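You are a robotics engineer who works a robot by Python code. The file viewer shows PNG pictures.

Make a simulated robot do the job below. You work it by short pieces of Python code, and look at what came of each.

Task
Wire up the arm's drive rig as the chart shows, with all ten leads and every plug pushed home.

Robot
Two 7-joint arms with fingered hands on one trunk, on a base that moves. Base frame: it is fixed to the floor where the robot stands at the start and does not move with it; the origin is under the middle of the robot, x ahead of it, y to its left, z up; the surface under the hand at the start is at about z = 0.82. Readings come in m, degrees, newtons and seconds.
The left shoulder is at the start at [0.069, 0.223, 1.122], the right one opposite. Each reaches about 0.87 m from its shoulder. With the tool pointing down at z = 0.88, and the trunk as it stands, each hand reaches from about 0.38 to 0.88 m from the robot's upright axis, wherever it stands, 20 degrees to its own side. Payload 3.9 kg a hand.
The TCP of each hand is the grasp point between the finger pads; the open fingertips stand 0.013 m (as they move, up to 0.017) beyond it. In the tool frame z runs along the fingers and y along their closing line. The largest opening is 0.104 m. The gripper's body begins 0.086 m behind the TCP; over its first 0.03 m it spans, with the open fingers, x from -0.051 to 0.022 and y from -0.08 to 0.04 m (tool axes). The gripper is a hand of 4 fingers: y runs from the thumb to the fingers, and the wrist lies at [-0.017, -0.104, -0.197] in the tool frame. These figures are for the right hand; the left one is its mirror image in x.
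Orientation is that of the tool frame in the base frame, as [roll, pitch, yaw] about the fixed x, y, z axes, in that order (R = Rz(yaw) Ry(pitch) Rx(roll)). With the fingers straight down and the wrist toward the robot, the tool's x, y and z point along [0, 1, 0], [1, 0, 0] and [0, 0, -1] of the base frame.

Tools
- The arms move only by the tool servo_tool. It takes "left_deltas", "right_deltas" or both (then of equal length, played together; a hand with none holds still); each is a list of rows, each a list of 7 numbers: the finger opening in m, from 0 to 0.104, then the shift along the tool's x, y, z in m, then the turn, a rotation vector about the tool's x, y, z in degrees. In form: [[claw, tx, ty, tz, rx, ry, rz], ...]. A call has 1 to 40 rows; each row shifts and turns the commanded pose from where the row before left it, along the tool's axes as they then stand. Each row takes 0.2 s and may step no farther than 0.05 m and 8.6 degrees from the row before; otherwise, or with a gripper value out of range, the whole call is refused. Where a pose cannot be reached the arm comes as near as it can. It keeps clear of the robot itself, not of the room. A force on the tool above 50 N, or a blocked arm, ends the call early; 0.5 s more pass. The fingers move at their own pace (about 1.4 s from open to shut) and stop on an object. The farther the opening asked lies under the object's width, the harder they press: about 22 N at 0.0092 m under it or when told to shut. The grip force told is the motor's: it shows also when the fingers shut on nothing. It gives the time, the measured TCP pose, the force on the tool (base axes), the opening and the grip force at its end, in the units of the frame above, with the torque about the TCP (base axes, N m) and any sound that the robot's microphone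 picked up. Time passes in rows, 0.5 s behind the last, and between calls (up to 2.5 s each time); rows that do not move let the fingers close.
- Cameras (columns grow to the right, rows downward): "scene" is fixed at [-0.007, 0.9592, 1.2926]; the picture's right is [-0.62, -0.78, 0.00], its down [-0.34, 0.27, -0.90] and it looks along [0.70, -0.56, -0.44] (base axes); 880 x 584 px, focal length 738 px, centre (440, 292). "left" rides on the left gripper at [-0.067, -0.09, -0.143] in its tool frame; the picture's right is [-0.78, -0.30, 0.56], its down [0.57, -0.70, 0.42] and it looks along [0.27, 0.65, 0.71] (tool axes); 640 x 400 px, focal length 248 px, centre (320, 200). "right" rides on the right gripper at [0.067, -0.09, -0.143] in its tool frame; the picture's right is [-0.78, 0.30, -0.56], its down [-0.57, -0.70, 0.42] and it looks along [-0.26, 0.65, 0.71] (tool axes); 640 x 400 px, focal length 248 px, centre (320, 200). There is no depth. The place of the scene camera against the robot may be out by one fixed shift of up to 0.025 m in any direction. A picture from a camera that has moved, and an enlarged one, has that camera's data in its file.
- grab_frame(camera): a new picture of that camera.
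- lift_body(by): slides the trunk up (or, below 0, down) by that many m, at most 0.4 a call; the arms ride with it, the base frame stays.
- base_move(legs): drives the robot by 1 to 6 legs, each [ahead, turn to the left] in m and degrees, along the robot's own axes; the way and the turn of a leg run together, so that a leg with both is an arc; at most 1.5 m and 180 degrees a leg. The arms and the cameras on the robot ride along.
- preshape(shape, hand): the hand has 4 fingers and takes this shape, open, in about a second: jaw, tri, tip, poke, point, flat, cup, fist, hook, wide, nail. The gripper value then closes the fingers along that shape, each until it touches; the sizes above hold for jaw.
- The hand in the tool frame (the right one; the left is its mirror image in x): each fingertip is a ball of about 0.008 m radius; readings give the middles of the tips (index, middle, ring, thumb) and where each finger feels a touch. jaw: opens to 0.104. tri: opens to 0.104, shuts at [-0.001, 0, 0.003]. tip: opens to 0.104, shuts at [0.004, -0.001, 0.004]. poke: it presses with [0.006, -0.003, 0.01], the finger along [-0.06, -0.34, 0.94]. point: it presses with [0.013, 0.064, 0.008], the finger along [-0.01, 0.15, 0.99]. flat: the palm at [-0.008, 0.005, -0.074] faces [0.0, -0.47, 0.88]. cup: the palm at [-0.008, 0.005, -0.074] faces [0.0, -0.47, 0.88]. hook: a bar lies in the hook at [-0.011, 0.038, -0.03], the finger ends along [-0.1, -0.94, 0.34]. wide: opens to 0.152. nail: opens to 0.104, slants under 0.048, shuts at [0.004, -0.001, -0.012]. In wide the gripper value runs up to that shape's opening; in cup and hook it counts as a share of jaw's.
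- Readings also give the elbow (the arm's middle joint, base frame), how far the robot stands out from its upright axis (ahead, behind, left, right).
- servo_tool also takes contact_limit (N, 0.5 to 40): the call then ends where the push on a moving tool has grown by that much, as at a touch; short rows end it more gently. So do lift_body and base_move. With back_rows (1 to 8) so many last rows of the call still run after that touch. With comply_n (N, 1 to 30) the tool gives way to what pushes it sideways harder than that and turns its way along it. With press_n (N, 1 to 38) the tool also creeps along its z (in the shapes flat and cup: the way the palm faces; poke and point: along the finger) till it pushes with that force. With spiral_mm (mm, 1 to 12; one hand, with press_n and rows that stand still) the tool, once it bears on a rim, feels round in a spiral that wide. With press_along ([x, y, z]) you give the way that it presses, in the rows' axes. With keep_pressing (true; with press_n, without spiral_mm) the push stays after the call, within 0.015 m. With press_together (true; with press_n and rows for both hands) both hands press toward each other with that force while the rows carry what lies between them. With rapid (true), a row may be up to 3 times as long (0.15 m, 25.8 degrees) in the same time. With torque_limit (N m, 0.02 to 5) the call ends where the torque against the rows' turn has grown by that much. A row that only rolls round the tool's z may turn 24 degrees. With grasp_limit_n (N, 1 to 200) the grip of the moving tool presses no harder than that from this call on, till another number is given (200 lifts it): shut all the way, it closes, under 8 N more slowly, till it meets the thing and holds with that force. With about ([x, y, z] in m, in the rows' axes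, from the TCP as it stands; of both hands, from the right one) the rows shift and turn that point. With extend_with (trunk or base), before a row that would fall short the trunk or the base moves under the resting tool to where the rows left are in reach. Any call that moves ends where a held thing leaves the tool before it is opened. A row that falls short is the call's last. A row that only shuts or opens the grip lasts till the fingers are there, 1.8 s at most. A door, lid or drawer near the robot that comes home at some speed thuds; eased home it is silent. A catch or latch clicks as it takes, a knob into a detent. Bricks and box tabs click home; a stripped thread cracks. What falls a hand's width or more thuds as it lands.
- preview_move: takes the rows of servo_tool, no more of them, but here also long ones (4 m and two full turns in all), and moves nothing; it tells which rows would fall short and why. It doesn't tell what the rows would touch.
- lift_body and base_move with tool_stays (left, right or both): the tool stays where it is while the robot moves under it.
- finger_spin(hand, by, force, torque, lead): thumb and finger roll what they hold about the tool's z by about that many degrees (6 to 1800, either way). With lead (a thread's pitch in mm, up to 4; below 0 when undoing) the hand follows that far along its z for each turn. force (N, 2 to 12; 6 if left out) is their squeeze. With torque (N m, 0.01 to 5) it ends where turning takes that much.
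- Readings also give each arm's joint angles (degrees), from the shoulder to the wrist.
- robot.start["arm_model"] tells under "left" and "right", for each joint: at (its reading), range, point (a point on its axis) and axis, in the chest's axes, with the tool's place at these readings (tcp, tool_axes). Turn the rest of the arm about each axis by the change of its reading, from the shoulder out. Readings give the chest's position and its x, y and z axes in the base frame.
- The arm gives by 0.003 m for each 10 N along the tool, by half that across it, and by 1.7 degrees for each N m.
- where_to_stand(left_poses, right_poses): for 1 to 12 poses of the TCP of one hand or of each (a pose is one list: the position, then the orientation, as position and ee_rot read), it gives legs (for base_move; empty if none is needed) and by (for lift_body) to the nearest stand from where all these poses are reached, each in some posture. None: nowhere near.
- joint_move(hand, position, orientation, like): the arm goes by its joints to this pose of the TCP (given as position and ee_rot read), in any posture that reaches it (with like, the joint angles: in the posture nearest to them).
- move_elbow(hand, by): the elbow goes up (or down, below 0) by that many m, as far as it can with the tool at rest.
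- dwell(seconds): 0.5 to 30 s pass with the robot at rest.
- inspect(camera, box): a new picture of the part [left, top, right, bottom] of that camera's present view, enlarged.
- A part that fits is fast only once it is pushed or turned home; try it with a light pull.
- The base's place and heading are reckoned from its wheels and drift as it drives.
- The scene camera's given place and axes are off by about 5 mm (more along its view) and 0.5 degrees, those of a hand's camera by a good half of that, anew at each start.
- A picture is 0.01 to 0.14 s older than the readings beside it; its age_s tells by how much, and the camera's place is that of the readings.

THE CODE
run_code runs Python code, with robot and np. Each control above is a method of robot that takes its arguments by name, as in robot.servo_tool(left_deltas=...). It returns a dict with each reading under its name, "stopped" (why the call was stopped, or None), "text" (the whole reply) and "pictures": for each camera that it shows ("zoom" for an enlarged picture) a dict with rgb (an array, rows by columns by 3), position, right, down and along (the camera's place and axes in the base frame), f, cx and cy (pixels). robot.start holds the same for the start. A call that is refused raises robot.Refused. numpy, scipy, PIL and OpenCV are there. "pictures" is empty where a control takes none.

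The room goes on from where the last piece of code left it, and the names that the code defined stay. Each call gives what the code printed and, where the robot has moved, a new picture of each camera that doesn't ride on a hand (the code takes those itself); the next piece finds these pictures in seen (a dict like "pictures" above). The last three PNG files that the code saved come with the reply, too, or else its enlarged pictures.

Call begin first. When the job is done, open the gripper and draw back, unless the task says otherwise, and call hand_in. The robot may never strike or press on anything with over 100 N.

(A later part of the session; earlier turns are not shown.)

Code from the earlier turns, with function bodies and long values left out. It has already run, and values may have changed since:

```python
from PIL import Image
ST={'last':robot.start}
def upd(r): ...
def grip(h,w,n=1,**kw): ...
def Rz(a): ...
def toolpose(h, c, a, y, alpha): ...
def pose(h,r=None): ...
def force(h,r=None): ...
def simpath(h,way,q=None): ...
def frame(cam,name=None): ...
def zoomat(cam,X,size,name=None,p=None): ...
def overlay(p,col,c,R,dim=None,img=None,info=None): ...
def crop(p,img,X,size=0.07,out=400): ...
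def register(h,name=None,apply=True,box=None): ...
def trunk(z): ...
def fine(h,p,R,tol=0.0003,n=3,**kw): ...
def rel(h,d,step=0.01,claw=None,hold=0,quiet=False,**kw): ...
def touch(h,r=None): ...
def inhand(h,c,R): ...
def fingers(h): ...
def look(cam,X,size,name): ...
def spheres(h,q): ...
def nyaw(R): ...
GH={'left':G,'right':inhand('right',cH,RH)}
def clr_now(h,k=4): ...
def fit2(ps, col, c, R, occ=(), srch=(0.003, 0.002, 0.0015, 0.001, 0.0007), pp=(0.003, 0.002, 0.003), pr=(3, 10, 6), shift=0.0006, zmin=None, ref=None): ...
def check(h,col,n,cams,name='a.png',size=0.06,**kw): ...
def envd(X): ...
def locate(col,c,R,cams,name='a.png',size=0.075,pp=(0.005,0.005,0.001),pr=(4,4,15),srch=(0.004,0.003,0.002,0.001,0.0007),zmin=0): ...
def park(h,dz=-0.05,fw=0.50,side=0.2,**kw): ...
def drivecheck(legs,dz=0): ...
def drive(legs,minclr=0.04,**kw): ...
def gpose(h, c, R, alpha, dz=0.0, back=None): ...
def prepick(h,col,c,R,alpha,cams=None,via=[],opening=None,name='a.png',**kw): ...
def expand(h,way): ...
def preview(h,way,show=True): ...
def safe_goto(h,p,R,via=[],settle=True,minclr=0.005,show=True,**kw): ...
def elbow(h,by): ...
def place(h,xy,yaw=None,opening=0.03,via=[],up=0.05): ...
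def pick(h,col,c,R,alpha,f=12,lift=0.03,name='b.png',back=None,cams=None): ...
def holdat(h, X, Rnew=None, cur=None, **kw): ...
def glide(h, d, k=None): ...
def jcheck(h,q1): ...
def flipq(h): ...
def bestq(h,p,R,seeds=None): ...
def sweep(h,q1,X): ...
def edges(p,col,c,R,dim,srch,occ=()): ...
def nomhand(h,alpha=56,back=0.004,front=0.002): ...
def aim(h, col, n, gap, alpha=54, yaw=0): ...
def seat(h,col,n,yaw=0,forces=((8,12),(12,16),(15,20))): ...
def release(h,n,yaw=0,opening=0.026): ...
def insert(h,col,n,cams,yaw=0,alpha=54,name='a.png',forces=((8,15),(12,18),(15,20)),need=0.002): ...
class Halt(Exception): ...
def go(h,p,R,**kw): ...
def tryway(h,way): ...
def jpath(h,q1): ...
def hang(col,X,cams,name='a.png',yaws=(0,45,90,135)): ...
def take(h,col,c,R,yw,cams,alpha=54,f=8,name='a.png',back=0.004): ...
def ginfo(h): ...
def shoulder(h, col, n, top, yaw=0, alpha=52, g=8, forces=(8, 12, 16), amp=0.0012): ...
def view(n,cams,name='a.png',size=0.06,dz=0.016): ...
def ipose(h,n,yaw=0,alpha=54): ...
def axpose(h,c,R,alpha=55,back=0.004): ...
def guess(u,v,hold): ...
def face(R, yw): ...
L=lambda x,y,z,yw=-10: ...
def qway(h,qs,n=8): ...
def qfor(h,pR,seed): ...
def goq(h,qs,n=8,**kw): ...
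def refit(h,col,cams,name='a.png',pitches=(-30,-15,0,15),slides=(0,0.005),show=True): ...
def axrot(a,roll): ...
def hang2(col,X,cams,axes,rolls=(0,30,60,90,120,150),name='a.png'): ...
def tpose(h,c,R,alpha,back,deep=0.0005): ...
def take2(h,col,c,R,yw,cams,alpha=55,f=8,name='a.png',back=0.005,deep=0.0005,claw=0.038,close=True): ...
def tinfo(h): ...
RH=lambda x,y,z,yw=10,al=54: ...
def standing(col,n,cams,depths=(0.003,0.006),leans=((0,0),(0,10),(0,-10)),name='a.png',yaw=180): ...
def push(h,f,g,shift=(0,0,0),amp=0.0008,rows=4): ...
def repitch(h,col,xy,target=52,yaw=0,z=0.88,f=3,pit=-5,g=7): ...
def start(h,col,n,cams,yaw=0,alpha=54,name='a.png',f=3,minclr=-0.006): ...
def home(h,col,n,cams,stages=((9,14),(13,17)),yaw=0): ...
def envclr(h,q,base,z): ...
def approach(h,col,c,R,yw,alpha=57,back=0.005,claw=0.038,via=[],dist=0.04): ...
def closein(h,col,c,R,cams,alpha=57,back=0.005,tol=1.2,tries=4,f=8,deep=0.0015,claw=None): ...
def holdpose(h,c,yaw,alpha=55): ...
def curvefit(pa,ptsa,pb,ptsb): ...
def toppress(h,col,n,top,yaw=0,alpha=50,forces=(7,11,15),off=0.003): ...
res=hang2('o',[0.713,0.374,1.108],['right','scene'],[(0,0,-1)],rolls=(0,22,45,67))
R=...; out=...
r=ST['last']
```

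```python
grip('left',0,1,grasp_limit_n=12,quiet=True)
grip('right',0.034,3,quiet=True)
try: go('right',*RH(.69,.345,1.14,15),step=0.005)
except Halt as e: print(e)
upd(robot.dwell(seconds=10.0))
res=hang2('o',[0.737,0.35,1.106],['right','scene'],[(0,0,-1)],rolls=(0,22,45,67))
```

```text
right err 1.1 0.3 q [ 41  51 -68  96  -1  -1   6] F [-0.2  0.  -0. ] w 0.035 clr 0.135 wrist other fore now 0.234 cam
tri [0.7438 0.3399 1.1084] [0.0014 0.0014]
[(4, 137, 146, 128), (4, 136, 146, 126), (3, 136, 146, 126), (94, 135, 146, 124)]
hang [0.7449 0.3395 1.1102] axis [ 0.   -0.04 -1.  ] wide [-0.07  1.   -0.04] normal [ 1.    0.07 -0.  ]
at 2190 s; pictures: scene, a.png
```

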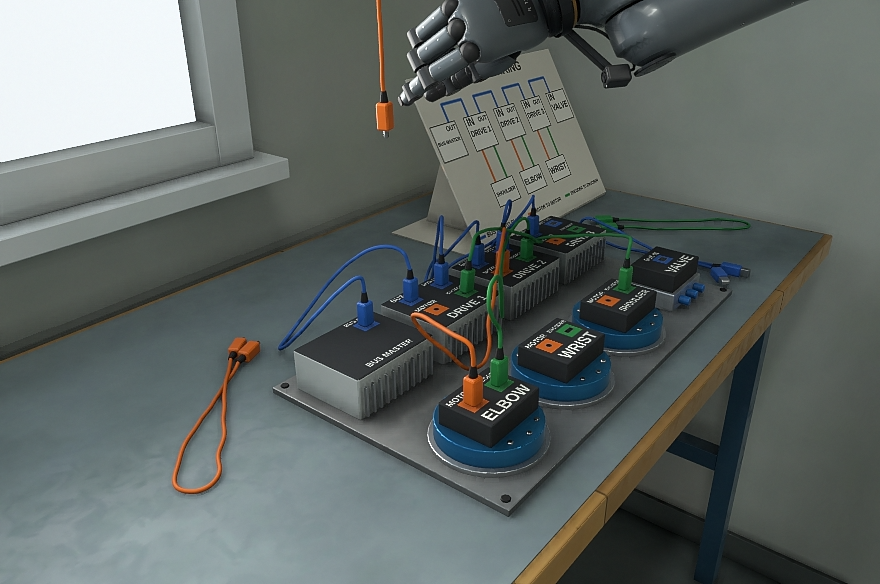

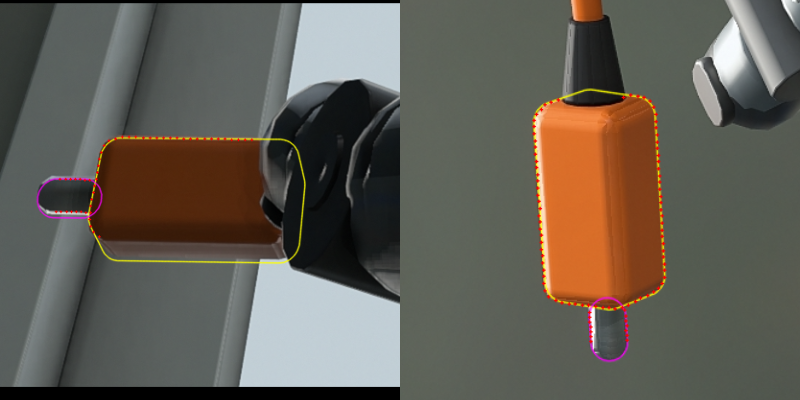

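```python
def track(col,c,R,cams,name='b.png'):
    ps=[zoomat(k,c,147 if k=='scene' else 120) for k in cams];occ=fingers('left')+fingers('right');out=[]
    for d in ([0,0,0],[0,.003,0],[0,-.003,0],[0,0,.003],[0,0,-.003]):
        c1,R1,info=fit2(ps,col,c+R@np.array(d),R,occ,(0.0025,0.0015,0.001,0.0007),(0.004,0.004,0.004),(6,4,4),zmin=0)
        out.append((info['n']*2-info['of']-4*np.sum((info['sh']*1000)**2),c1,R1,info))
        if info['n']>0.88*info['of'] and info['n']>(130 if len(cams)>1 else 70): break
    _,c,R,info=max(out,key=lambda o:o[0]);print('plug',c,R[:,0].round(2),round(nyaw(R)),info['n'],'/',info['of'])
    Image.fromarray(np.hstack([crop(p,overlay(p,col,c,R,info=info),c,0.075,300) for p in info['ps']])).save(name);return c,R,info
def closein(h,col,c,R,cams,alpha=57,back=0.005,tol=1.5,tries=4,f=8,deep=0.0005):
    for k in range(tries):
        p,Rt=tpose(h,c,R,alpha,back,deep);fine(h,p,Rt,tol=0.0005,n=1);upd(robot.dwell(seconds=0.6))
        c,R,info=track(col,c,R,cams)
        e=R.T@(tpose(h,c,R,alpha,back,deep)[0]-pose(h)[0])*1000;print('off',e.round(1))
        if abs(e[2])<tol and abs(e[0])<3.5 and abs(e[1])<3 and info['n']>0.75*info['of']:
            r=grip(h,0.0,3,grasp_limit_n=f)
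            GH[h]=inhand(h,c-R[:,1]*e[1]/1000,R);check(h,col,None,cams,'a.png',zmin=0,pp=(0.003,0.003,0.003),pr=(8,8,8));ginfo(h);tinfo(h);return True
    return c,R
try:
    c,R=approach('right','o',*res,4,back=0.006,claw=0.03,dist=0.03)
    c,R,info=track('o',c,R,['right','scene'],'c.png')
    out=closein('right','o',c,R,['right','scene'],alpha=57,back=0.006,deep=0.0)
except Halt as e: print(e)
```

```text
right err 2.2 0.3 q [ 36  37 -59  84  -8  -9   2] F [-0.1 -0.1  0.3] w 0.0279 clr 0.146 wrist other fore now 0.205 thumb
plug [0.7432 0.3367 1.1081] [ 0.   -0.04 -1.  ] -177 124 / 135
plug [0.7435 0.3388 1.1092] [-0.   -0.04 -1.  ] -176 122 / 133
off [ 0.7 -3.8  0.6]
plug [0.7428 0.3403 1.1082] [ 0.   -0.03 -1.  ] -177 119 / 133
off [ 0.3 -1.6  1.3]
right p [0.7437 0.3391 1.1195] F [ 0.1 -0.   0.2] w 0.0085 g 8.0 i--t stop  {}
tip [0.7421 0.3379 1.1101] axis [ 0.011 -0.135 -0.991] nyaw -168.1 96 / 123 sd [0.6 0.3 0.1 0.5 0.6 2.9] shift [ 0.4 -0.5] align []
right alpha 56.8 side tilt -5.4 normal vs closing -8.4 pinch in plug [-4.4  0.  -2.2]
contacts in plug [array([-5.1, -6.5, -5.2]), array([-3.4,  7.8, -0.8])]
at 2199 s; pictures: scene, c.png, b.png, a.png
```

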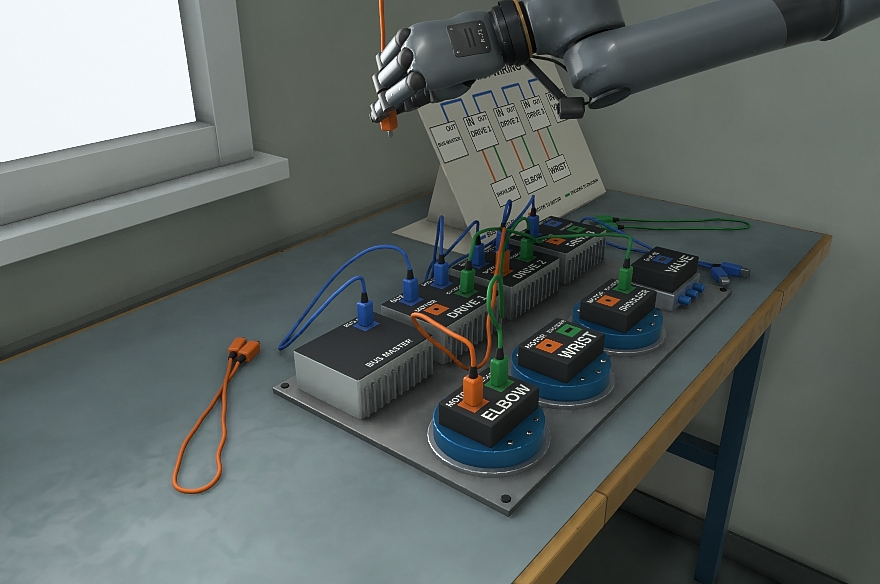

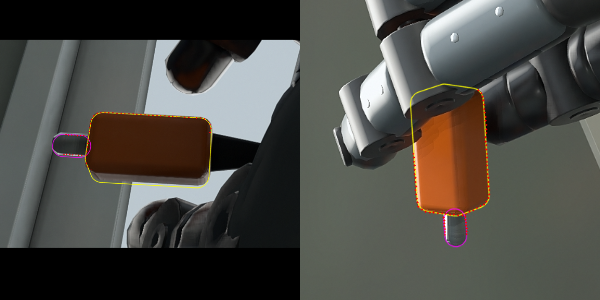

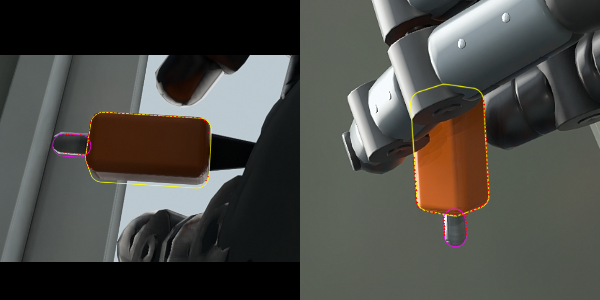

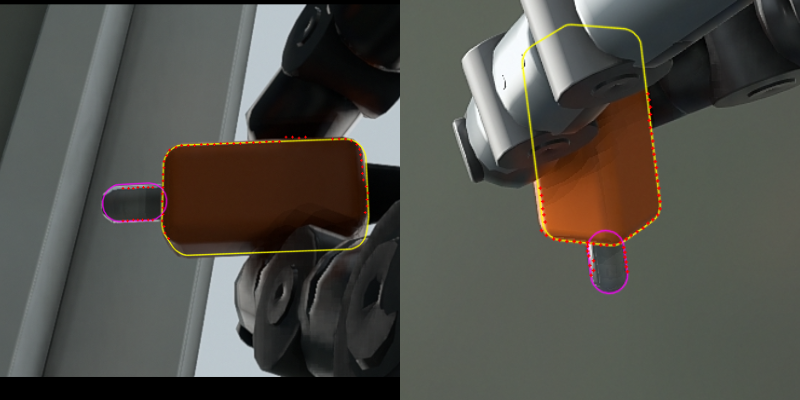

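```python
def uppose(h,c,yaw,alpha=55):
    s=1 if h=='right' else -1;d=Rz(yaw)@[1,0,0]
    return toolpose(h,c,np.array([0,0,1.]),-s*np.cross([0,0,1],d),alpha)
print(ST['last']['left_joint angles'])
for yw in (-10,-30,-45):
    for z in (1.55,1.62):
        print(yw,z,end=' ');tryway('left',[uppose('left',[0.70,0.36,z],yw)])
```

```text
[61.2, 30.9, -54.9, 101.8, -53.8, -71.8, 106.8]
-10 1.55 left hand would fall short: row 9, 10, 11, 12, 13, 14, 15, 16, 17, 18, 19, 20, 21, 22, 23 (row 9: joint 4, 6 at its end (1 is at the shoulder); short by 0.002 m and 7.0 degrees; another posture of the (np.float64(0.067), 'fore', 'other wrist') [  26.  -22.    3.   90. -163.  -20. -111.]
-10 1.62 left hand would fall short: row 9, 10, 11, 12, 13, 14, 15, 16, 17, 18, 19, 20, 21 (row 9: joint 4, 6 at its end (1 is at the shoulder); short by 0.002 m and 5.0 degrees; another posture of the arm rea (np.float64(0.078), 'fore', 'other wrist') [  67.   14.  -50.   85.  -47.  -94. -167.]
-30 1.55 left hand would fall short: row 10, 11, 12, 13, 14, 15, 16, 17, 18, 19, 20, 21, 22, 23, 24, 25 (row 10: joint 4, 6 at its end (1 is at the shoulder); short by 0.002 m and 12.0 degrees; another posture (np.float64(0.066), 'fore', 'other wrist') [  60.   32.  -60.  100.  -39.  -80. -150.]
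-30 1.62 left hand would fall short: row 10, 11, 12, 13, 14, 15, 16, 17, 18, 19, 20, 21 (row 10: joint 4, 6 at its end (1 is at the shoulder); short by 0.002 m and 10.0 degrees; another posture of the arm reac (np.float64(0.078), 'fore', 'other wrist') [  70.   34.  -60.  102.  -29.  -83. -153.]
-45 1.55 left hand would fall short: row 13, 14, 15, 16, 17, 18, 19, 20, 21, 22, 23, 24 (row 13: joint 4, 6 at its end (1 is at the shoulder); short by 0.001 m and 4.0 degrees; another posture of the arm reach (np.float64(0.065), 'fore', 'other wrist') [  63.   45.  -65.  107.  -34.  -66. -138.]
-45 1.62 left hand would fall short: row 14, 15, 16, 17, 18, 19, 20, 21, 22, 23, 24 (row 14: joint 4, 6 at its end (1 is at the shoulder); short by 0.002 m and 7.0 degrees; another posture of the arm reaches t (np.float64(0.078), 'fore', 'other wrist') [  76.   50.  -69.  109.  -22.  -68. -137.]
at 2205 s; pictures: scene
```

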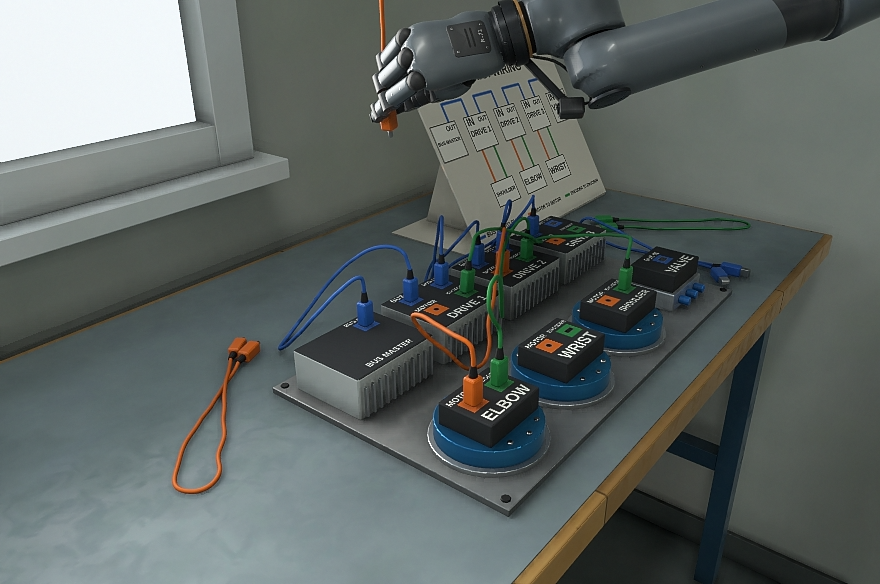

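```python
try:
    grip('right',0,1,grasp_limit_n=10,quiet=True)
    go('right',*RH(.69,.28,1.17,15),step=0.015)
    p0,R0=pose('left')
    go('left',*holdpose('left',[0.70,0.50,1.47],-15),step=0.015)
    q=qfor('left',L(.72,.55,1.19,-15),(42,70,-64,92,-5,20,19));print(q.round())
    way=qway('left',[q]);print(np.array([w[0] for w in way]).round(2)[1::2],np.linalg.norm(np.array([w[0] for w in way])-pose('right')[0],axis=1).max())
    goq('left',[q],step=0.015)
    go('right',*RH(.64,.26,1.27,40),step=0.015)
    way=[holdpose('right',[0.66,0.30,1.40],35),uppose('right',[0.68,0.37,1.55],35)]
    tryway('right',way[:1]);tryway('right',way)
    print(qfor('right',way[1],(51,39,-33,122,143,55,0)).round())
except Halt as e: print(e)
frame('left','c.png')
```

```text
right err 1.5 0.2 q [ 42  62 -68 100   1   6   9] F [ 0.2  0.1 -0.4] w 0.0078 clr 0.139 palm other fore now 0.246 cam
left err 1.4 0.5 q [ 39  61 -51 108 -68 -60 142] F [-0.   0.1 -0.3] w 0.0094 clr 0.14 fore other palm now 0.316 fore
[ 40.  70. -63.  92.  -6.  21.  19.]
[[0.75 0.51 1.36]
 [0.75 0.53 1.27]
 [0.74 0.54 1.21]
 [0.72 0.55 1.2 ]] 0.32980410828443374
left err 1.8 0.3 q [ 24  54 -32  82 -53  35  50] F [-0.1  0.1 -0.2] w 0.0083 clr 0.185 cam other mcp now 0.214 fore
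right err 1.6 0.4 q [ 61  78 -81 100  -4  40  20] F [-0.1  0.2  0.1] w 0.0078 clr 0.231 mcp other mcp now 0.299 elbow
every row is in reach (np.float64(0.258), 'thumb', 'other mcp') [  4.  11. -18. 122.  55.   4. -22.]
right hand would fall short: row 39 (row 39: the arm would meet the robot's body; short by 0.003 m and 2.0 degrees; another posture of the arm reaches the last pose; with extend_with the robot looks f (np.float64(0.178), 'fore', 'other palm') [ 22. -22. -21. 101. -72. -31. 170.]
[ 37.  13. -25. 120. 142.  59. -12.]
at 2224 s; pictures: scene, c.png
```

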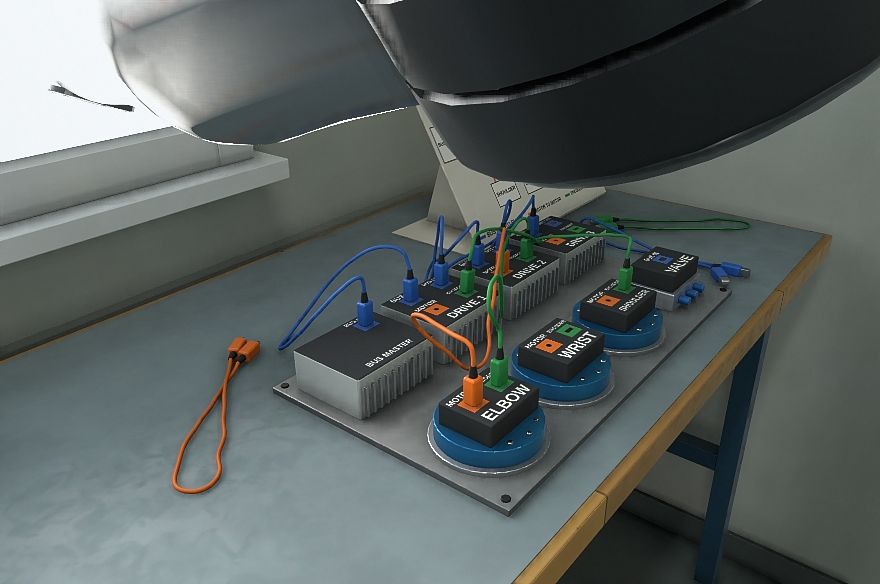

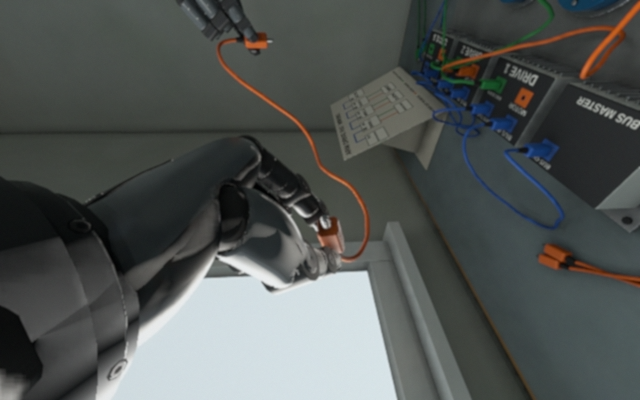

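```python
qa=qfor('right',holdpose('right',[0.67,0.33,1.46],25),(51,45,-40,122,120,50,-70))
qb=qfor('right',uppose('right',[0.70,0.38,1.56],30),(45,20,-30,118,142,62,-10));print(qa.round(),qb.round())
way=qway('right',[qa,qb]);P=np.array([w[0] for w in way]);print(P.round(2)[1::2],np.linalg.norm(P-pose('left')[0],axis=1).max())
try:
    if tryway('right',way):
        go('left',*L(.72,.52,1.21,-15),step=0.015)
        go('right',*way[-1],via=way[:-1],step=0.012)
except Halt as e: print(e)
frame('left','c.png');frame('right','b.png')
```

```text
[ 32.  46. -37. 127. 123.  48. -67.] [ 40.   6. -24. 113. 134.  60. -13.]
[[0.63 0.34 1.38]
 [0.64 0.35 1.46]
 [0.66 0.33 1.48]
 [0.67 0.33 1.46]
 [0.68 0.34 1.49]
 [0.69 0.35 1.52]
 [0.69 0.37 1.54]
 [0.7  0.38 1.55]] 0.3995547990186453
right hand would fall short: row 16, 17, 18, 19, 20, 21, 22, 23, 24, 25, 26, 27, 28 (row 16: the arm would meet the robot's body; short by 0.001 m and 7.0 degrees; another posture of the arm reaches t (np.float64(0.01), 'wrist', 'other palm') [  29.  -22.  -17.   90.  -90.  -34. -171.]
at 2224 s; pictures: scene, c.png, b.png
```

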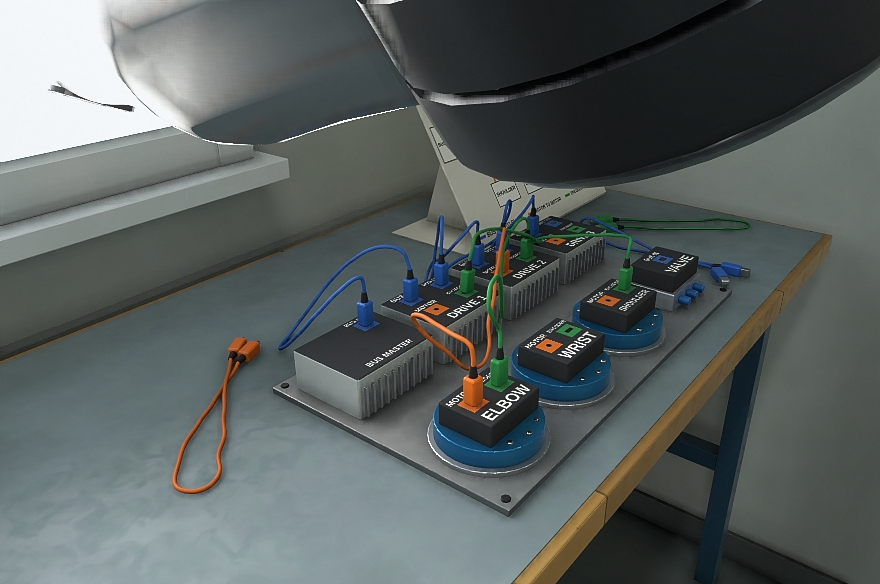

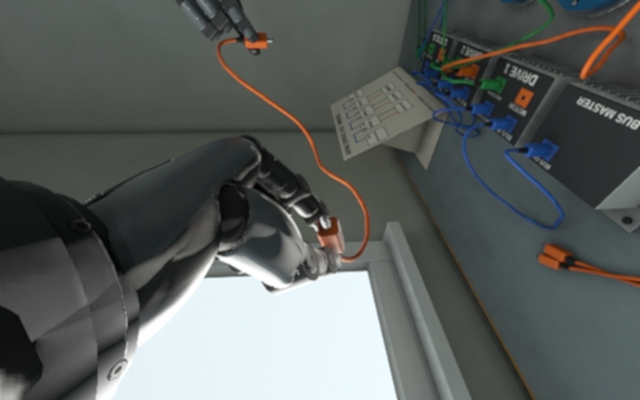

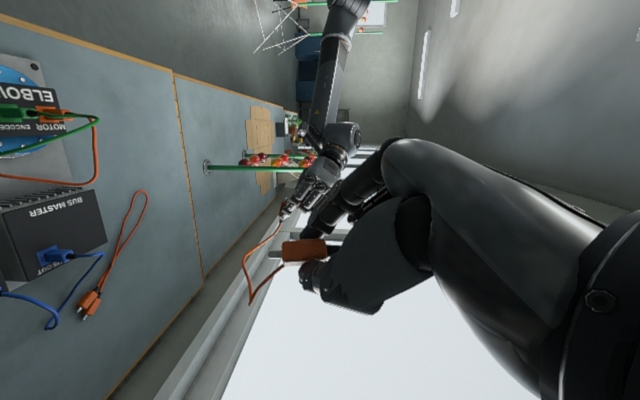

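```python
try:
    go('left',*L(.72,.53,1.20,-15),step=0.015)
    way=[holdpose('right',[0.66,0.30,1.42],35),holdpose('right',[0.69,0.37,1.55],20)]
    go('right',*way[1],via=way[:1],step=0.012)
    for yw in (20,35): tryway('right',[uppose('right',[0.72,0.38,1.60],yw)])
except Halt as e: print(e)
frame('left','c.png')
```

```text
left err 2.6 0.3 q [ 26  54 -34  85 -55  32  53] F [-0.3  0.1 -0.1] w 0.0083 clr 0.215 fore pole now 0.231 fore
right err 2.7 0.3 q [ 41  30 -27 122 138  46 -93] F [ 0.4  0.4 -0.6] w 0.0077 clr 0.186 fore other palm now 0.337 elbow
every row is in reach (np.float64(0.189), 'wrist', 'other palm') [ 43. -13. -15. 105. 117.  56. -22.]
every row is in reach (np.float64(0.218), 'wrist', 'other palm') [ 38. -12.  -8. 110. 143.  42. -36.]
at 2234 s; pictures: scene, c.png
```

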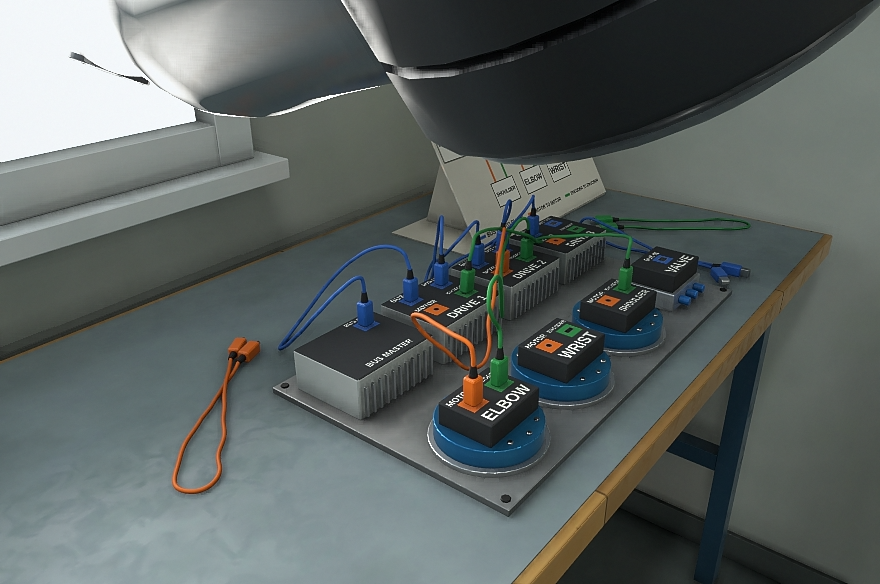

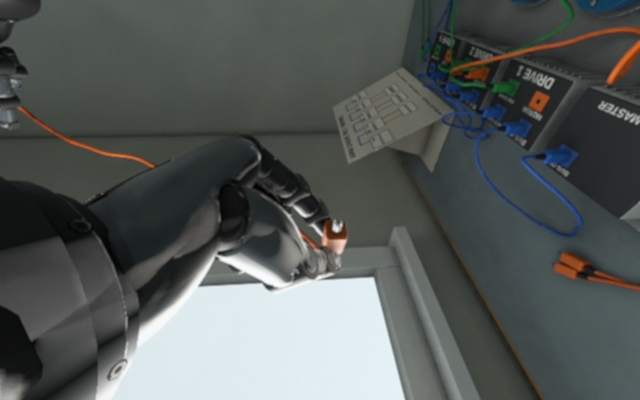

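```python
try:
    go('left',*L(.73,.47,1.20,-15,),step=0.015)
    go('right',*uppose('right',[0.73,0.39,1.60],25),step=0.012)
    go('left',*L(.735,.40,1.14,-15),step=0.01)
    look('left',pose('left')[0],150,'a.png')
    r=rel('left',[0,0,-0.07],step=0.002,contact_limit=1.2,grasp_limit_n=6)
    r=upd(robot.dwell(seconds=3.0));print(pose('left')[0],force('left'),force('right'))
    look('left',pose('left')[0],150,'b.png')
except Halt as e: print(e)
clr_now('left',2)
```

```text
left err 1.4 0.3 q [ 33  50 -41  84 -61  27  61] F [ 0.2 -0.  -0. ] w 0.0077 clr 0.2 palm other wrist now 0.266 fore
right err 2.0 0.3 q [ 55  11 -28 103 136  70  -8] F [ 0.  -0.  -0.2] w 0.0077 clr 0.169 wrist other palm now 0.336 elbow
left err 1.3 0.3 q [ 35  39 -46  76 -64  21  57] F [ 0.1 -0.1  0.3] w 0.0079 clr 0.17 wrist other wrist now 0.229 cam
left p [0.7329 0.4046 1.0892] F [0.  0.2 0.8] w 0.0074 g 3.0 i--t stop stopped in row 30 (left hand): the force on the tool changed by as much as was asked; the commanded pose now l {}
[0.7332 0.4048 1.0891] [-0.0027 -0.0922  0.6   ] [ 0.1021  0.0773 -0.85  ]
[(np.float64(0.179), 'cam', 'plugs'), (np.float64(0.18), 'cam', 'plugs')]
at 2255 s; pictures: scene, a.png, b.png
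```

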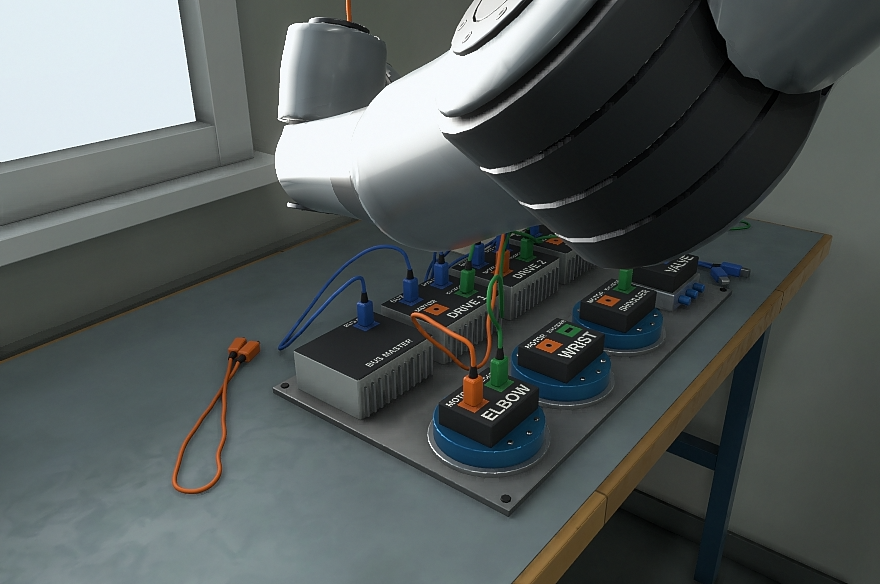

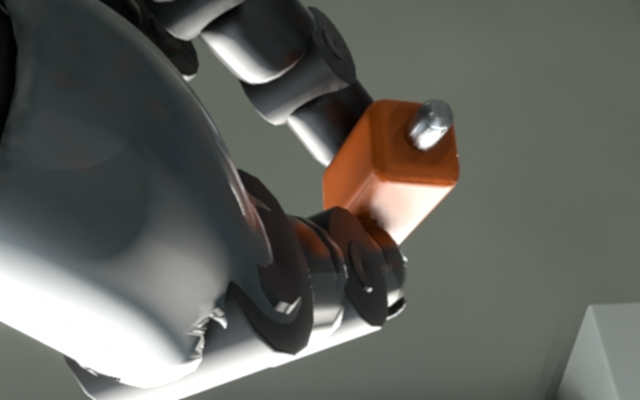

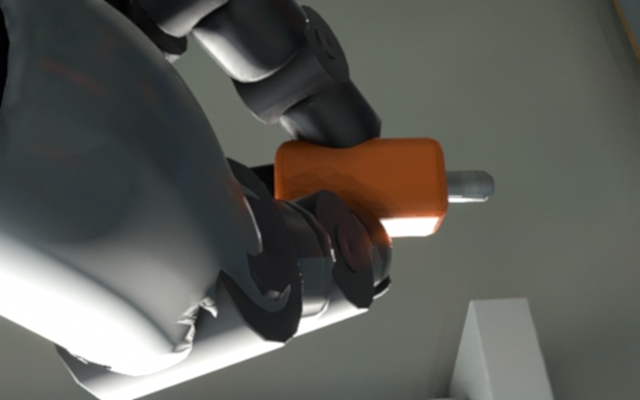

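```python
try:
    grip('left',0,2,grasp_limit_n=11)
    go('left',*L(.72,.50,1.19,-20),step=0.012)
    GH['left']=nomhand('left',56,0.006,-0.002)
    go('right',*holdpose('right',[0.69,0.33,1.52],20),step=0.015)
    q=qfor('right',RH(.66,.24,1.16,10),(25,55,-60,110,60,10,-50));print(q.round())
    way=qway('right',[q]);P=np.array([w[0] for w in way]);print(P.round(2)[1::2],np.linalg.norm(P-pose('left')[0],axis=1).max())
    goq('right',[q],step=0.012)
    elbow('left',0.15)
    trunk(1.35)
    refit('right','o',['right','scene'],'a.png',pitches=(-10,0,10),slides=(0,));tinfo('right')
    refit('left','o',['left','right'],'b.png',pitches=(-10,0,10),slides=(0,));tinfo('left')
except Halt as e: print(e)
```

```text
left p [0.7332 0.4048 1.0891] F [-0.2 -0.1  0.5] w 0.0079 g 4.8 i--t stop  {}
left err 1.6 0.5 q [ 29  51 -36  82 -55  35  51] F [ 0.   0.1 -0.4] w 0.0068 clr 0.189 palm other wrist now 0.244 fore
NOT REACHED: right hand would fall short: row 16, 17, 20, 21, 22, 23, 24, 25, 26, 27, 28, 29, 30 (row 16: the arm is stretched; short by 0.002 m and 5.0 degrees; another posture of the arm reaches the last pose; with extend_with the robot looks for a place from which the rows are in reach)
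move not done
at 2260 s; pictures: scene
```

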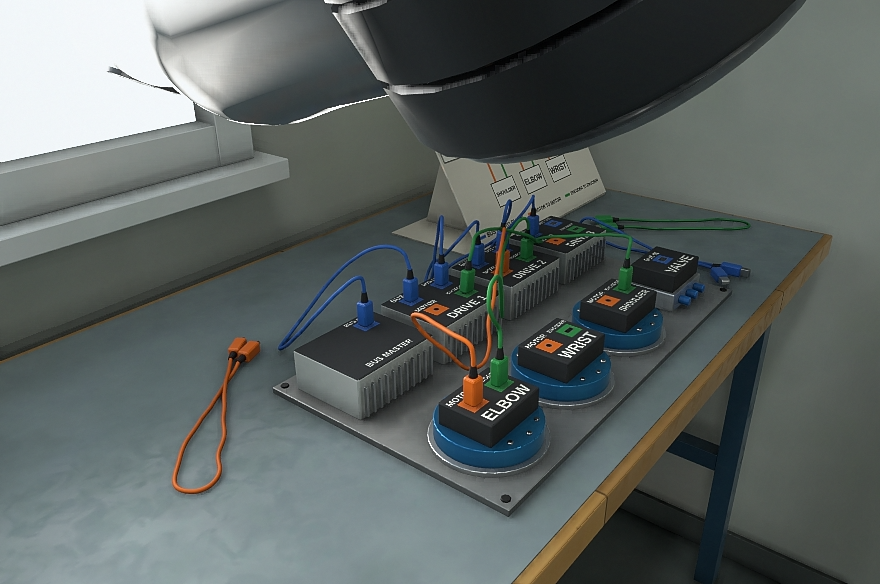

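```python
print(ST['last']['left_grasp_force'],touch('left'),ST['last']['right_joint angles'])
try:
    way=qway('right',[[41,30,-27,122,138,46,-93]]);print(np.array([w[0] for w in way]).round(2)[1::2]);tryway('right',way)
    goq('right',[[41,30,-27,122,138,46,-93]],step=0.015)
    q=qfor('right',RH(.66,.24,1.16,10),(25,55,-60,110,60,10,-50));print(q.round())
    way=qway('right',[q]);P=np.array([w[0] for w in way]);print(P.round(2)[1::2],np.linalg.norm(P-pose('left')[0],axis=1).max())
    goq('right',[q],step=0.012)
    elbow('left',0.15)
    trunk(1.35)
    refit('right','o',['right','scene'],'a.png',pitches=(-10,0,10),slides=(0,));tinfo('right')
    refit('left','o',['left','right'],'b.png',pitches=(-10,0,10),slides=(0,));tinfo('left')
except Halt as e: print(e)
```

```text
5.6 [[-0.0065, 0.0073, 0.0037], None, None, [-0.0019, -0.0067, 0.0017]] [55.0, 10.7, -27.8, 103.3, 136.1, 70.2, -7.4]
[[0.72 0.38 1.59]
 [0.71 0.38 1.58]
 [0.7  0.37 1.57]
 [0.69 0.37 1.55]]
right hand would fall short: row 16, 17, 18, 19, 20, 21, 22, 23, 24, 25, 26, 27, 28, 29, 30 (row 16: the arm is stretched; short by 0.001 m and 11.0 degrees; another posture of the arm reaches the las (np.float64(-0.067), 'wrist', 'other palm') [  75.  -19.   53.    3.  163. -114.  171.]
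NOT REACHED: right hand would fall short: row 16, 17, 18, 19, 20, 21, 22, 23, 24, 25, 26, 27, 28, 29, 30 (row 16: the arm is stretched; short by 0.001 m and 11.0 degrees; another posture of the arm reaches the last pose; with extend_with the robot looks for a place from which the rows are in reach)
move not done
at 2260 s; pictures: scene
```

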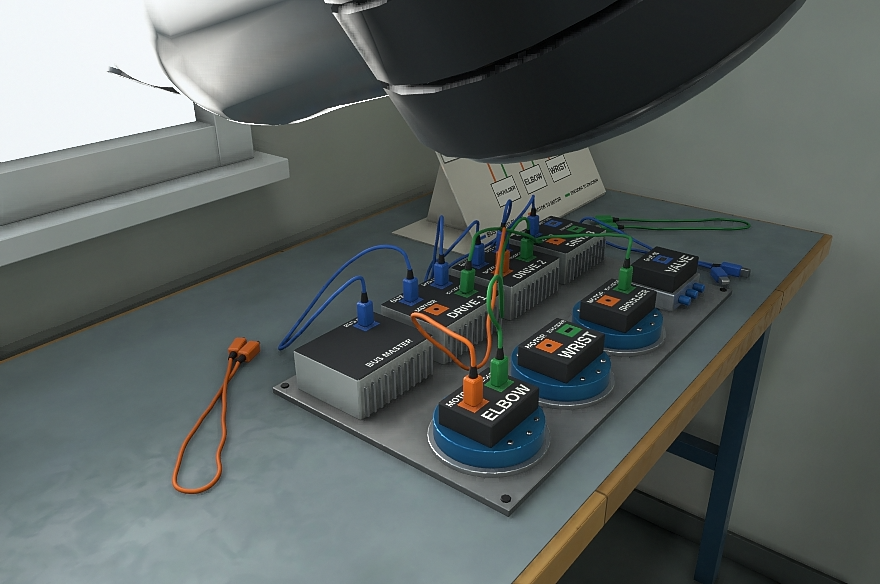

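```python
_expand=expand;EXP={'raw':False}
def expand(h,way):
    return [(np.array(p,float),R) for p,R in way] if EXP['raw'] else _expand(h,way)
def goq(h,qs,n=8,**kw):
    way=qway(h,qs,n);EXP['raw']=True
    try: return go(h,*way[-1],via=way[:-1],**kw)
    finally: EXP['raw']=False
try:
    goq('right',[[41,30,-27,122,138,46,-93]],step=0.015)
    q=qfor('right',RH(.66,.24,1.16,10),(25,55,-60,110,60,10,-50));print(q.round())
    way=qway('right',[q]);P=np.array([w[0] for w in way]);print(P.round(2)[1::2],np.linalg.norm(P-pose('left')[0],axis=1).max())
    goq('right',[q],step=0.012)
    elbow('left',0.15)
    trunk(1.35)
    refit('right','o',['right','scene'],'a.png',pitches=(-10,0,10),slides=(0,));tinfo('right')
    refit('left','o',['left','right'],'b.png',pitches=(-10,0,10),slides=(0,));tinfo('left')
except Halt as e: print(e)
```

```text
right err 1.8 0.2 q [ 60  50 -47 123 142  64 -73] F [ 0.2  0.1 -0.2] w 0.0061 clr 0.188 wrist other palm now 0.385 elbow
[ 19.  60. -42. 116.  56. -14. -54.]
[[0.69 0.36 1.52]
 [0.69 0.36 1.43]
 [0.68 0.32 1.3 ]
 [0.66 0.24 1.17]] 0.37329055889172014
right err 0.9 0.6 q [ 70  76 -93 118 128  12 -98] F [-0.  -0.3 -0.6] w 0.0063 clr 0.17 mcp other mcp now 0.242 cam
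elbow [0.3249 0.8194 1.4442] [ 64  71 -92 100  38  17 -15] None
chest [0.0557 0.3715 1.354 ] None
[99, 97, 95]
right alpha 62.9 side tilt -7.5 normal vs closing 2.6 pinch in plug [-2.8 -0.2 -0.4]
contacts in plug [array([-3. , -6.3, -0.9]), array([-3.1,  8. , -1.2])]
[54, 44, 62]
left alpha 58.0 side tilt -3.4 normal vs closing -4.0 pinch in plug [-4.5  0.5  4.2]
contacts in plug [array([-4. ,  9.7,  2.8]), array([-5.8, -6.2,  5.4])]
at 2279 s; pictures: scene, a.png, b.png
```

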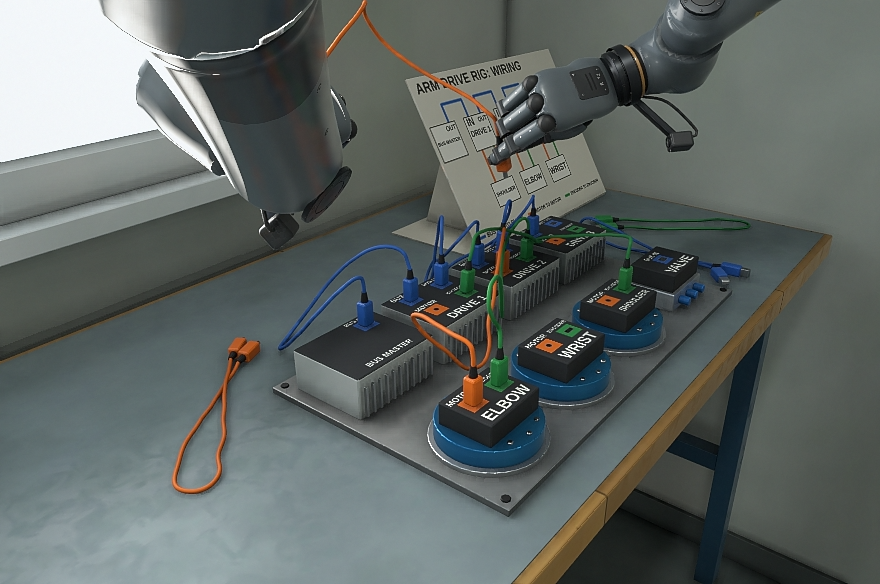

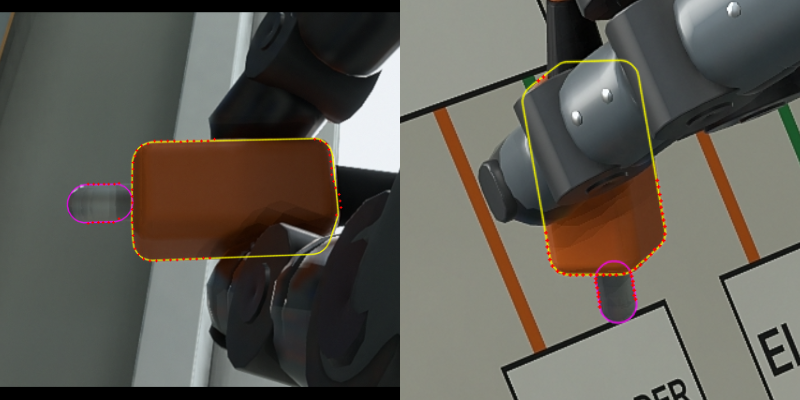

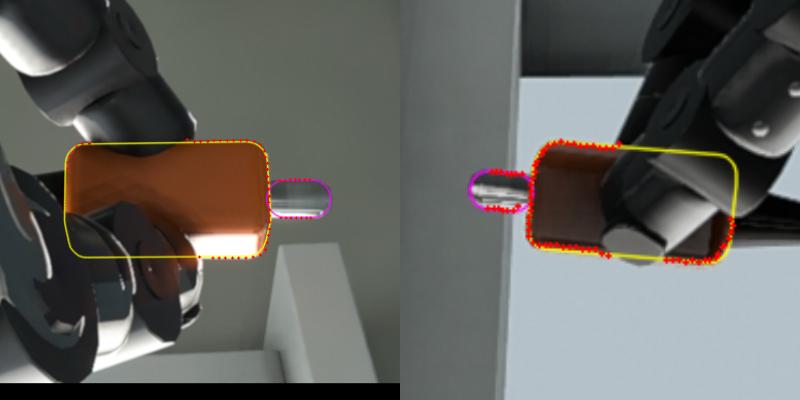

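```python
for yw in (0,-10,-20,10):
    p,Rt=aim('right','o','D1_mot',0.06,53,yw);print(yw,end=' ')
    way=[(p,Rt),aim('right','o','D1_mot',-0.012,53,yw)];tryway('right',way)
    q,e=simpath('right',expand('right',way))[-1];out=[]
    for n,X,r in spheres('right',q):
        e=envd(X);out.append((round(e['plugs']-r,3),n))
    print(sorted(out)[:3])
```

```text
0 every row is in reach (np.float64(0.003), 'cam', 'motors') [ 52.  42. -90.  84. 112.  25. -87.]
[(np.float64(0.021), 'thumb'), (np.float64(0.036), 'wrist'), (np.float64(0.043), 'palm')]
-10 every row is in reach (np.float64(0.003), 'cam', 'motors') [ 58.  40. -96.  85. 133.  37. -98.]
[(np.float64(0.03), 'thumb'), (np.float64(0.051), 'palm'), (np.float64(0.06), 'wrist')]
-20 every row is in reach (np.float64(0.003), 'cam', 'motors') [  61.   36.  -99.   84.  146.   48. -103.]
[(np.float64(0.038), 'thumb'), (np.float64(0.057), 'palm'), (np.float64(0.074), 'rmcp')]
10 every row is in reach (np.float64(0.003), 'cam', 'motors') [ 49.  42. -90.  79.  75.  23. -56.]
[(np.float64(0.012), 'thumb'), (np.float64(0.023), 'wrist'), (np.float64(0.036), 'palm')]
at 2279 s; pictures: scene
```

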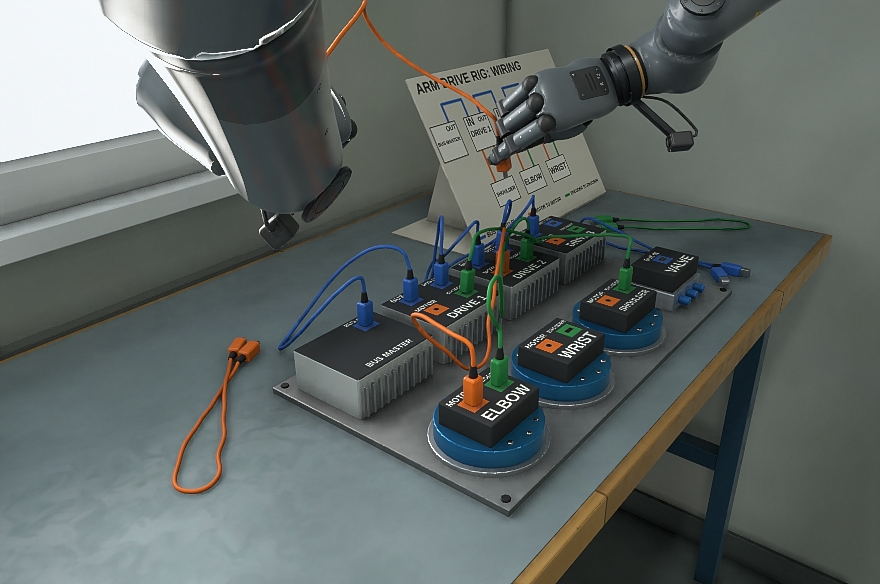

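```python
CAMS=['right','left','scene']
try:
    go('left',*L(.68,.53,1.20,-25),step=0.015)
    p,Rt=aim('right','o','D1_mot',0.03,53,-5)
    go('right',p,Rt,via=[(p+[0.005,0,0.08],Rt)],step=0.008)
    register('left')
    check('right','o','D1_mot',CAMS,'c.png')
    out=start('right','o','D1_mot',CAMS,yaw=-5,alpha=53)
    view('D1_mot',CAMS,'b.png',size=0.03,dz=0.004)
except Halt as e: print(e)
```

```text
left err 1.4 0.3 q [  84   86 -106  108   23   28    6] F [ 0.2  0.2 -0. ] w 0.0069 clr 0.222 mcp other mcp now 0.237 wrist
right err 2.7 0.4 q [ 62  46 -96  92 132  32 -98] F [ 0.5  0.1 -0.2] w 0.0057 clr 0.041 thumb plugs now 0.041 thumb
too few ['D1_mot', 'S_mot']
tip [ 1.   0.5 27.8] axis [-0.152  0.02  -0.988] nyaw 173.8 138 / 167 sd [0.4 0.2 0.1 0.5 0.5 1.7] shift [-0.3  0.1  0.2 -0.6] align [None, array([-1.3, -0.9]), array([ 0. , -0.2])]
right err 1.1 0.4 q [ 60  44 -96  90 129  31 -96] F [ 0. -0. -0.] w 0.0057 clr 0.028 cam motors now 0.028 cam
tip [-1.1 -0.  11.7] axis [-0.154  0.011 -0.988] nyaw 175.3 118 / 164 sd [0.4 0.2 0.1 0.6 0.5 1.6] shift [-0.8 -0.4 -0.3  0.2] align [array([-1.,  0.]), None, array([ 0.1, -0.2])]
tip [0.1 0.9 4.9] axis [-0.165  0.011 -0.986] nyaw 174.6 104 / 153 sd [0.4 0.2 0.1 0.5 0.5 1.6] shift [-0.3 -0.5 -0.4  0.2] align [array([1.1, 0.2]), None, array([ 0.2, -0.2])]
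[(np.float64(0.02), 'cam', 'motors'), (np.float64(0.022), 'cam', 'motors')]
right p [0.6987 0.3127 0.9102] F [1.6 0.3 3.1] w 0.0056 g 10.3 i--t stop  {}
moved mm [-3.2 -0.  -7.3] planned [-4.7 -0.7  0. ]
tip [ 0.  -0.1 -1.8] axis [-0.039 -0.007 -0.999] nyaw 174.4 100 / 117 sd [0.4 0.2 0.1 0.5 0.6 1.7] shift [-0.4  0.  -0.   0.3] align [None, None, None]
[(np.float64(0.012), 'cam', 'motors'), (np.float64(0.015), 'cam', 'motors')]
at 2293 s; pictures: scene, c.png, a.png, b.png
```

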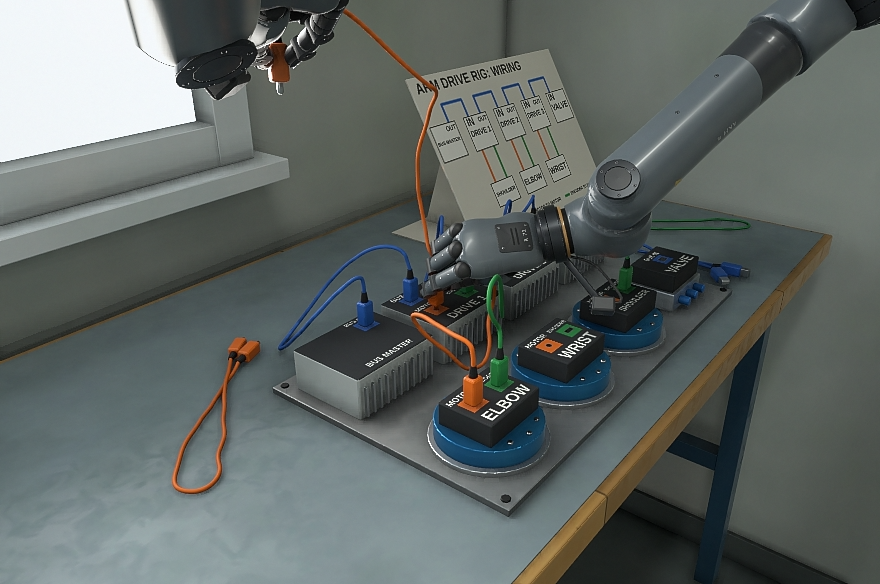

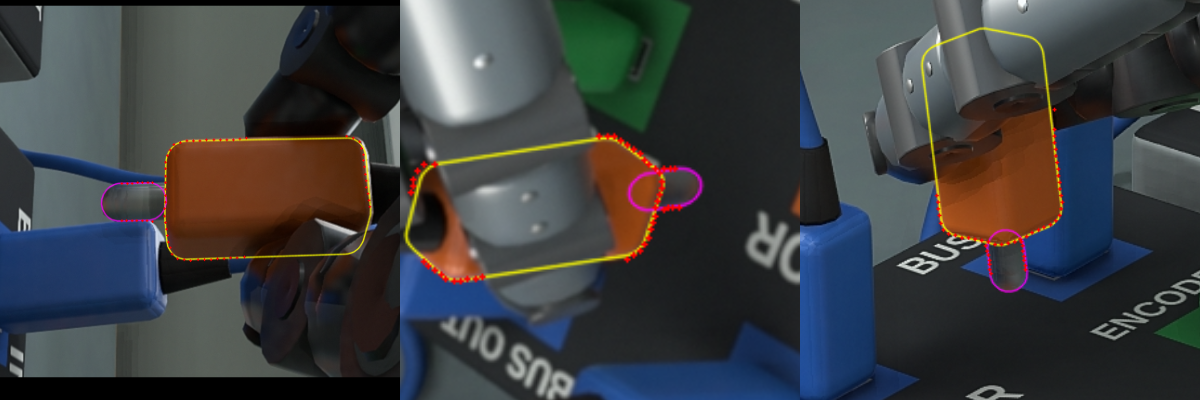

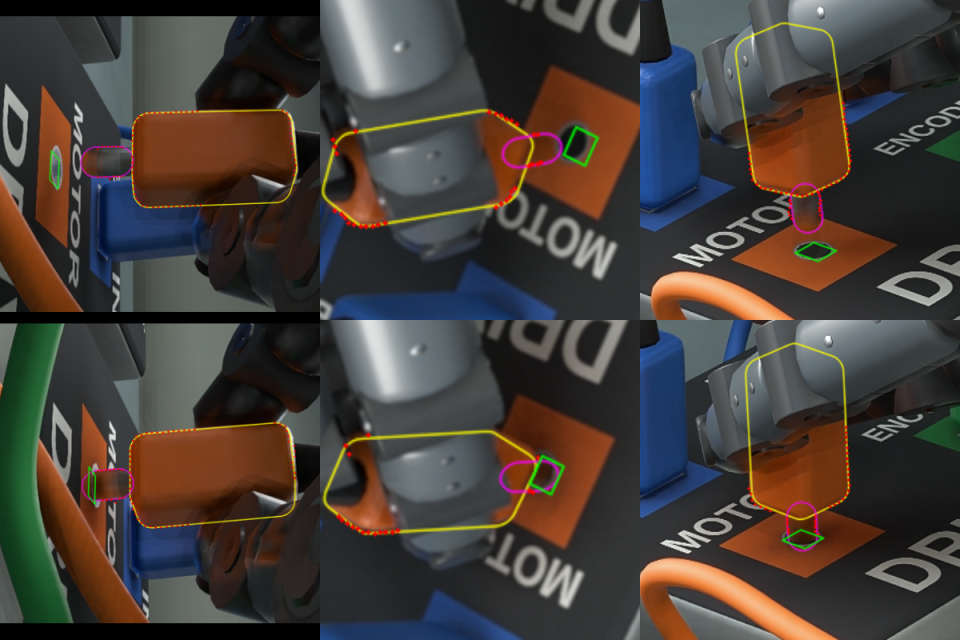

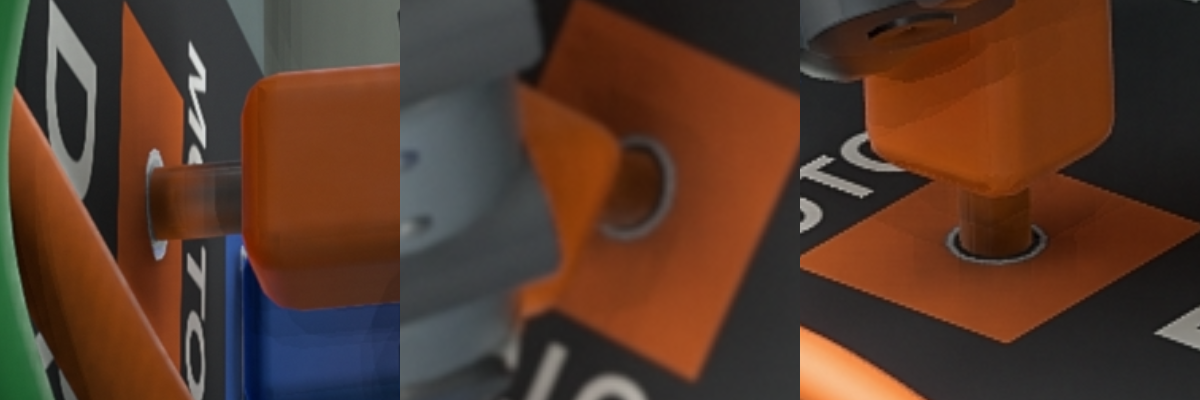

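```python
print(home('right','o','D1_mot',CAMS,stages=((9,14),(12,17)),yaw=-5))
```

```text
right p [0.6977 0.3126 0.9058] F [0.9 2.1 9.2] w 0.0037 g 13.8 i--t stop  {}
moved mm [-1.1 -0.1 -4.4]
[58, 50, 30, 32]
tip [-0.3  0.4 -5.1] axis [-0.025 -0.09  -0.996] nyaw 172.3 75 / 92
[(np.float64(0.007), 'cam', 'motors'), (np.float64(0.009), 'cam', 'motors')]
right p [0.6974 0.3124 0.9057] F [ 2.2  4.3 11.7] w 0.0037 g 17.1 i--t stop  {}
moved mm [-0.2 -0.1 -0.1]
[51, 48, 53, 47]
tip [-0.   0.5 -5.8] axis [ 0.003 -0.057 -0.998] nyaw 173.3 71 / 89
[(np.float64(0.004), 'cam', 'motors'), (np.float64(0.007), 'cam', 'motors')]
None
at 2301 s; pictures: scene, a.png
```

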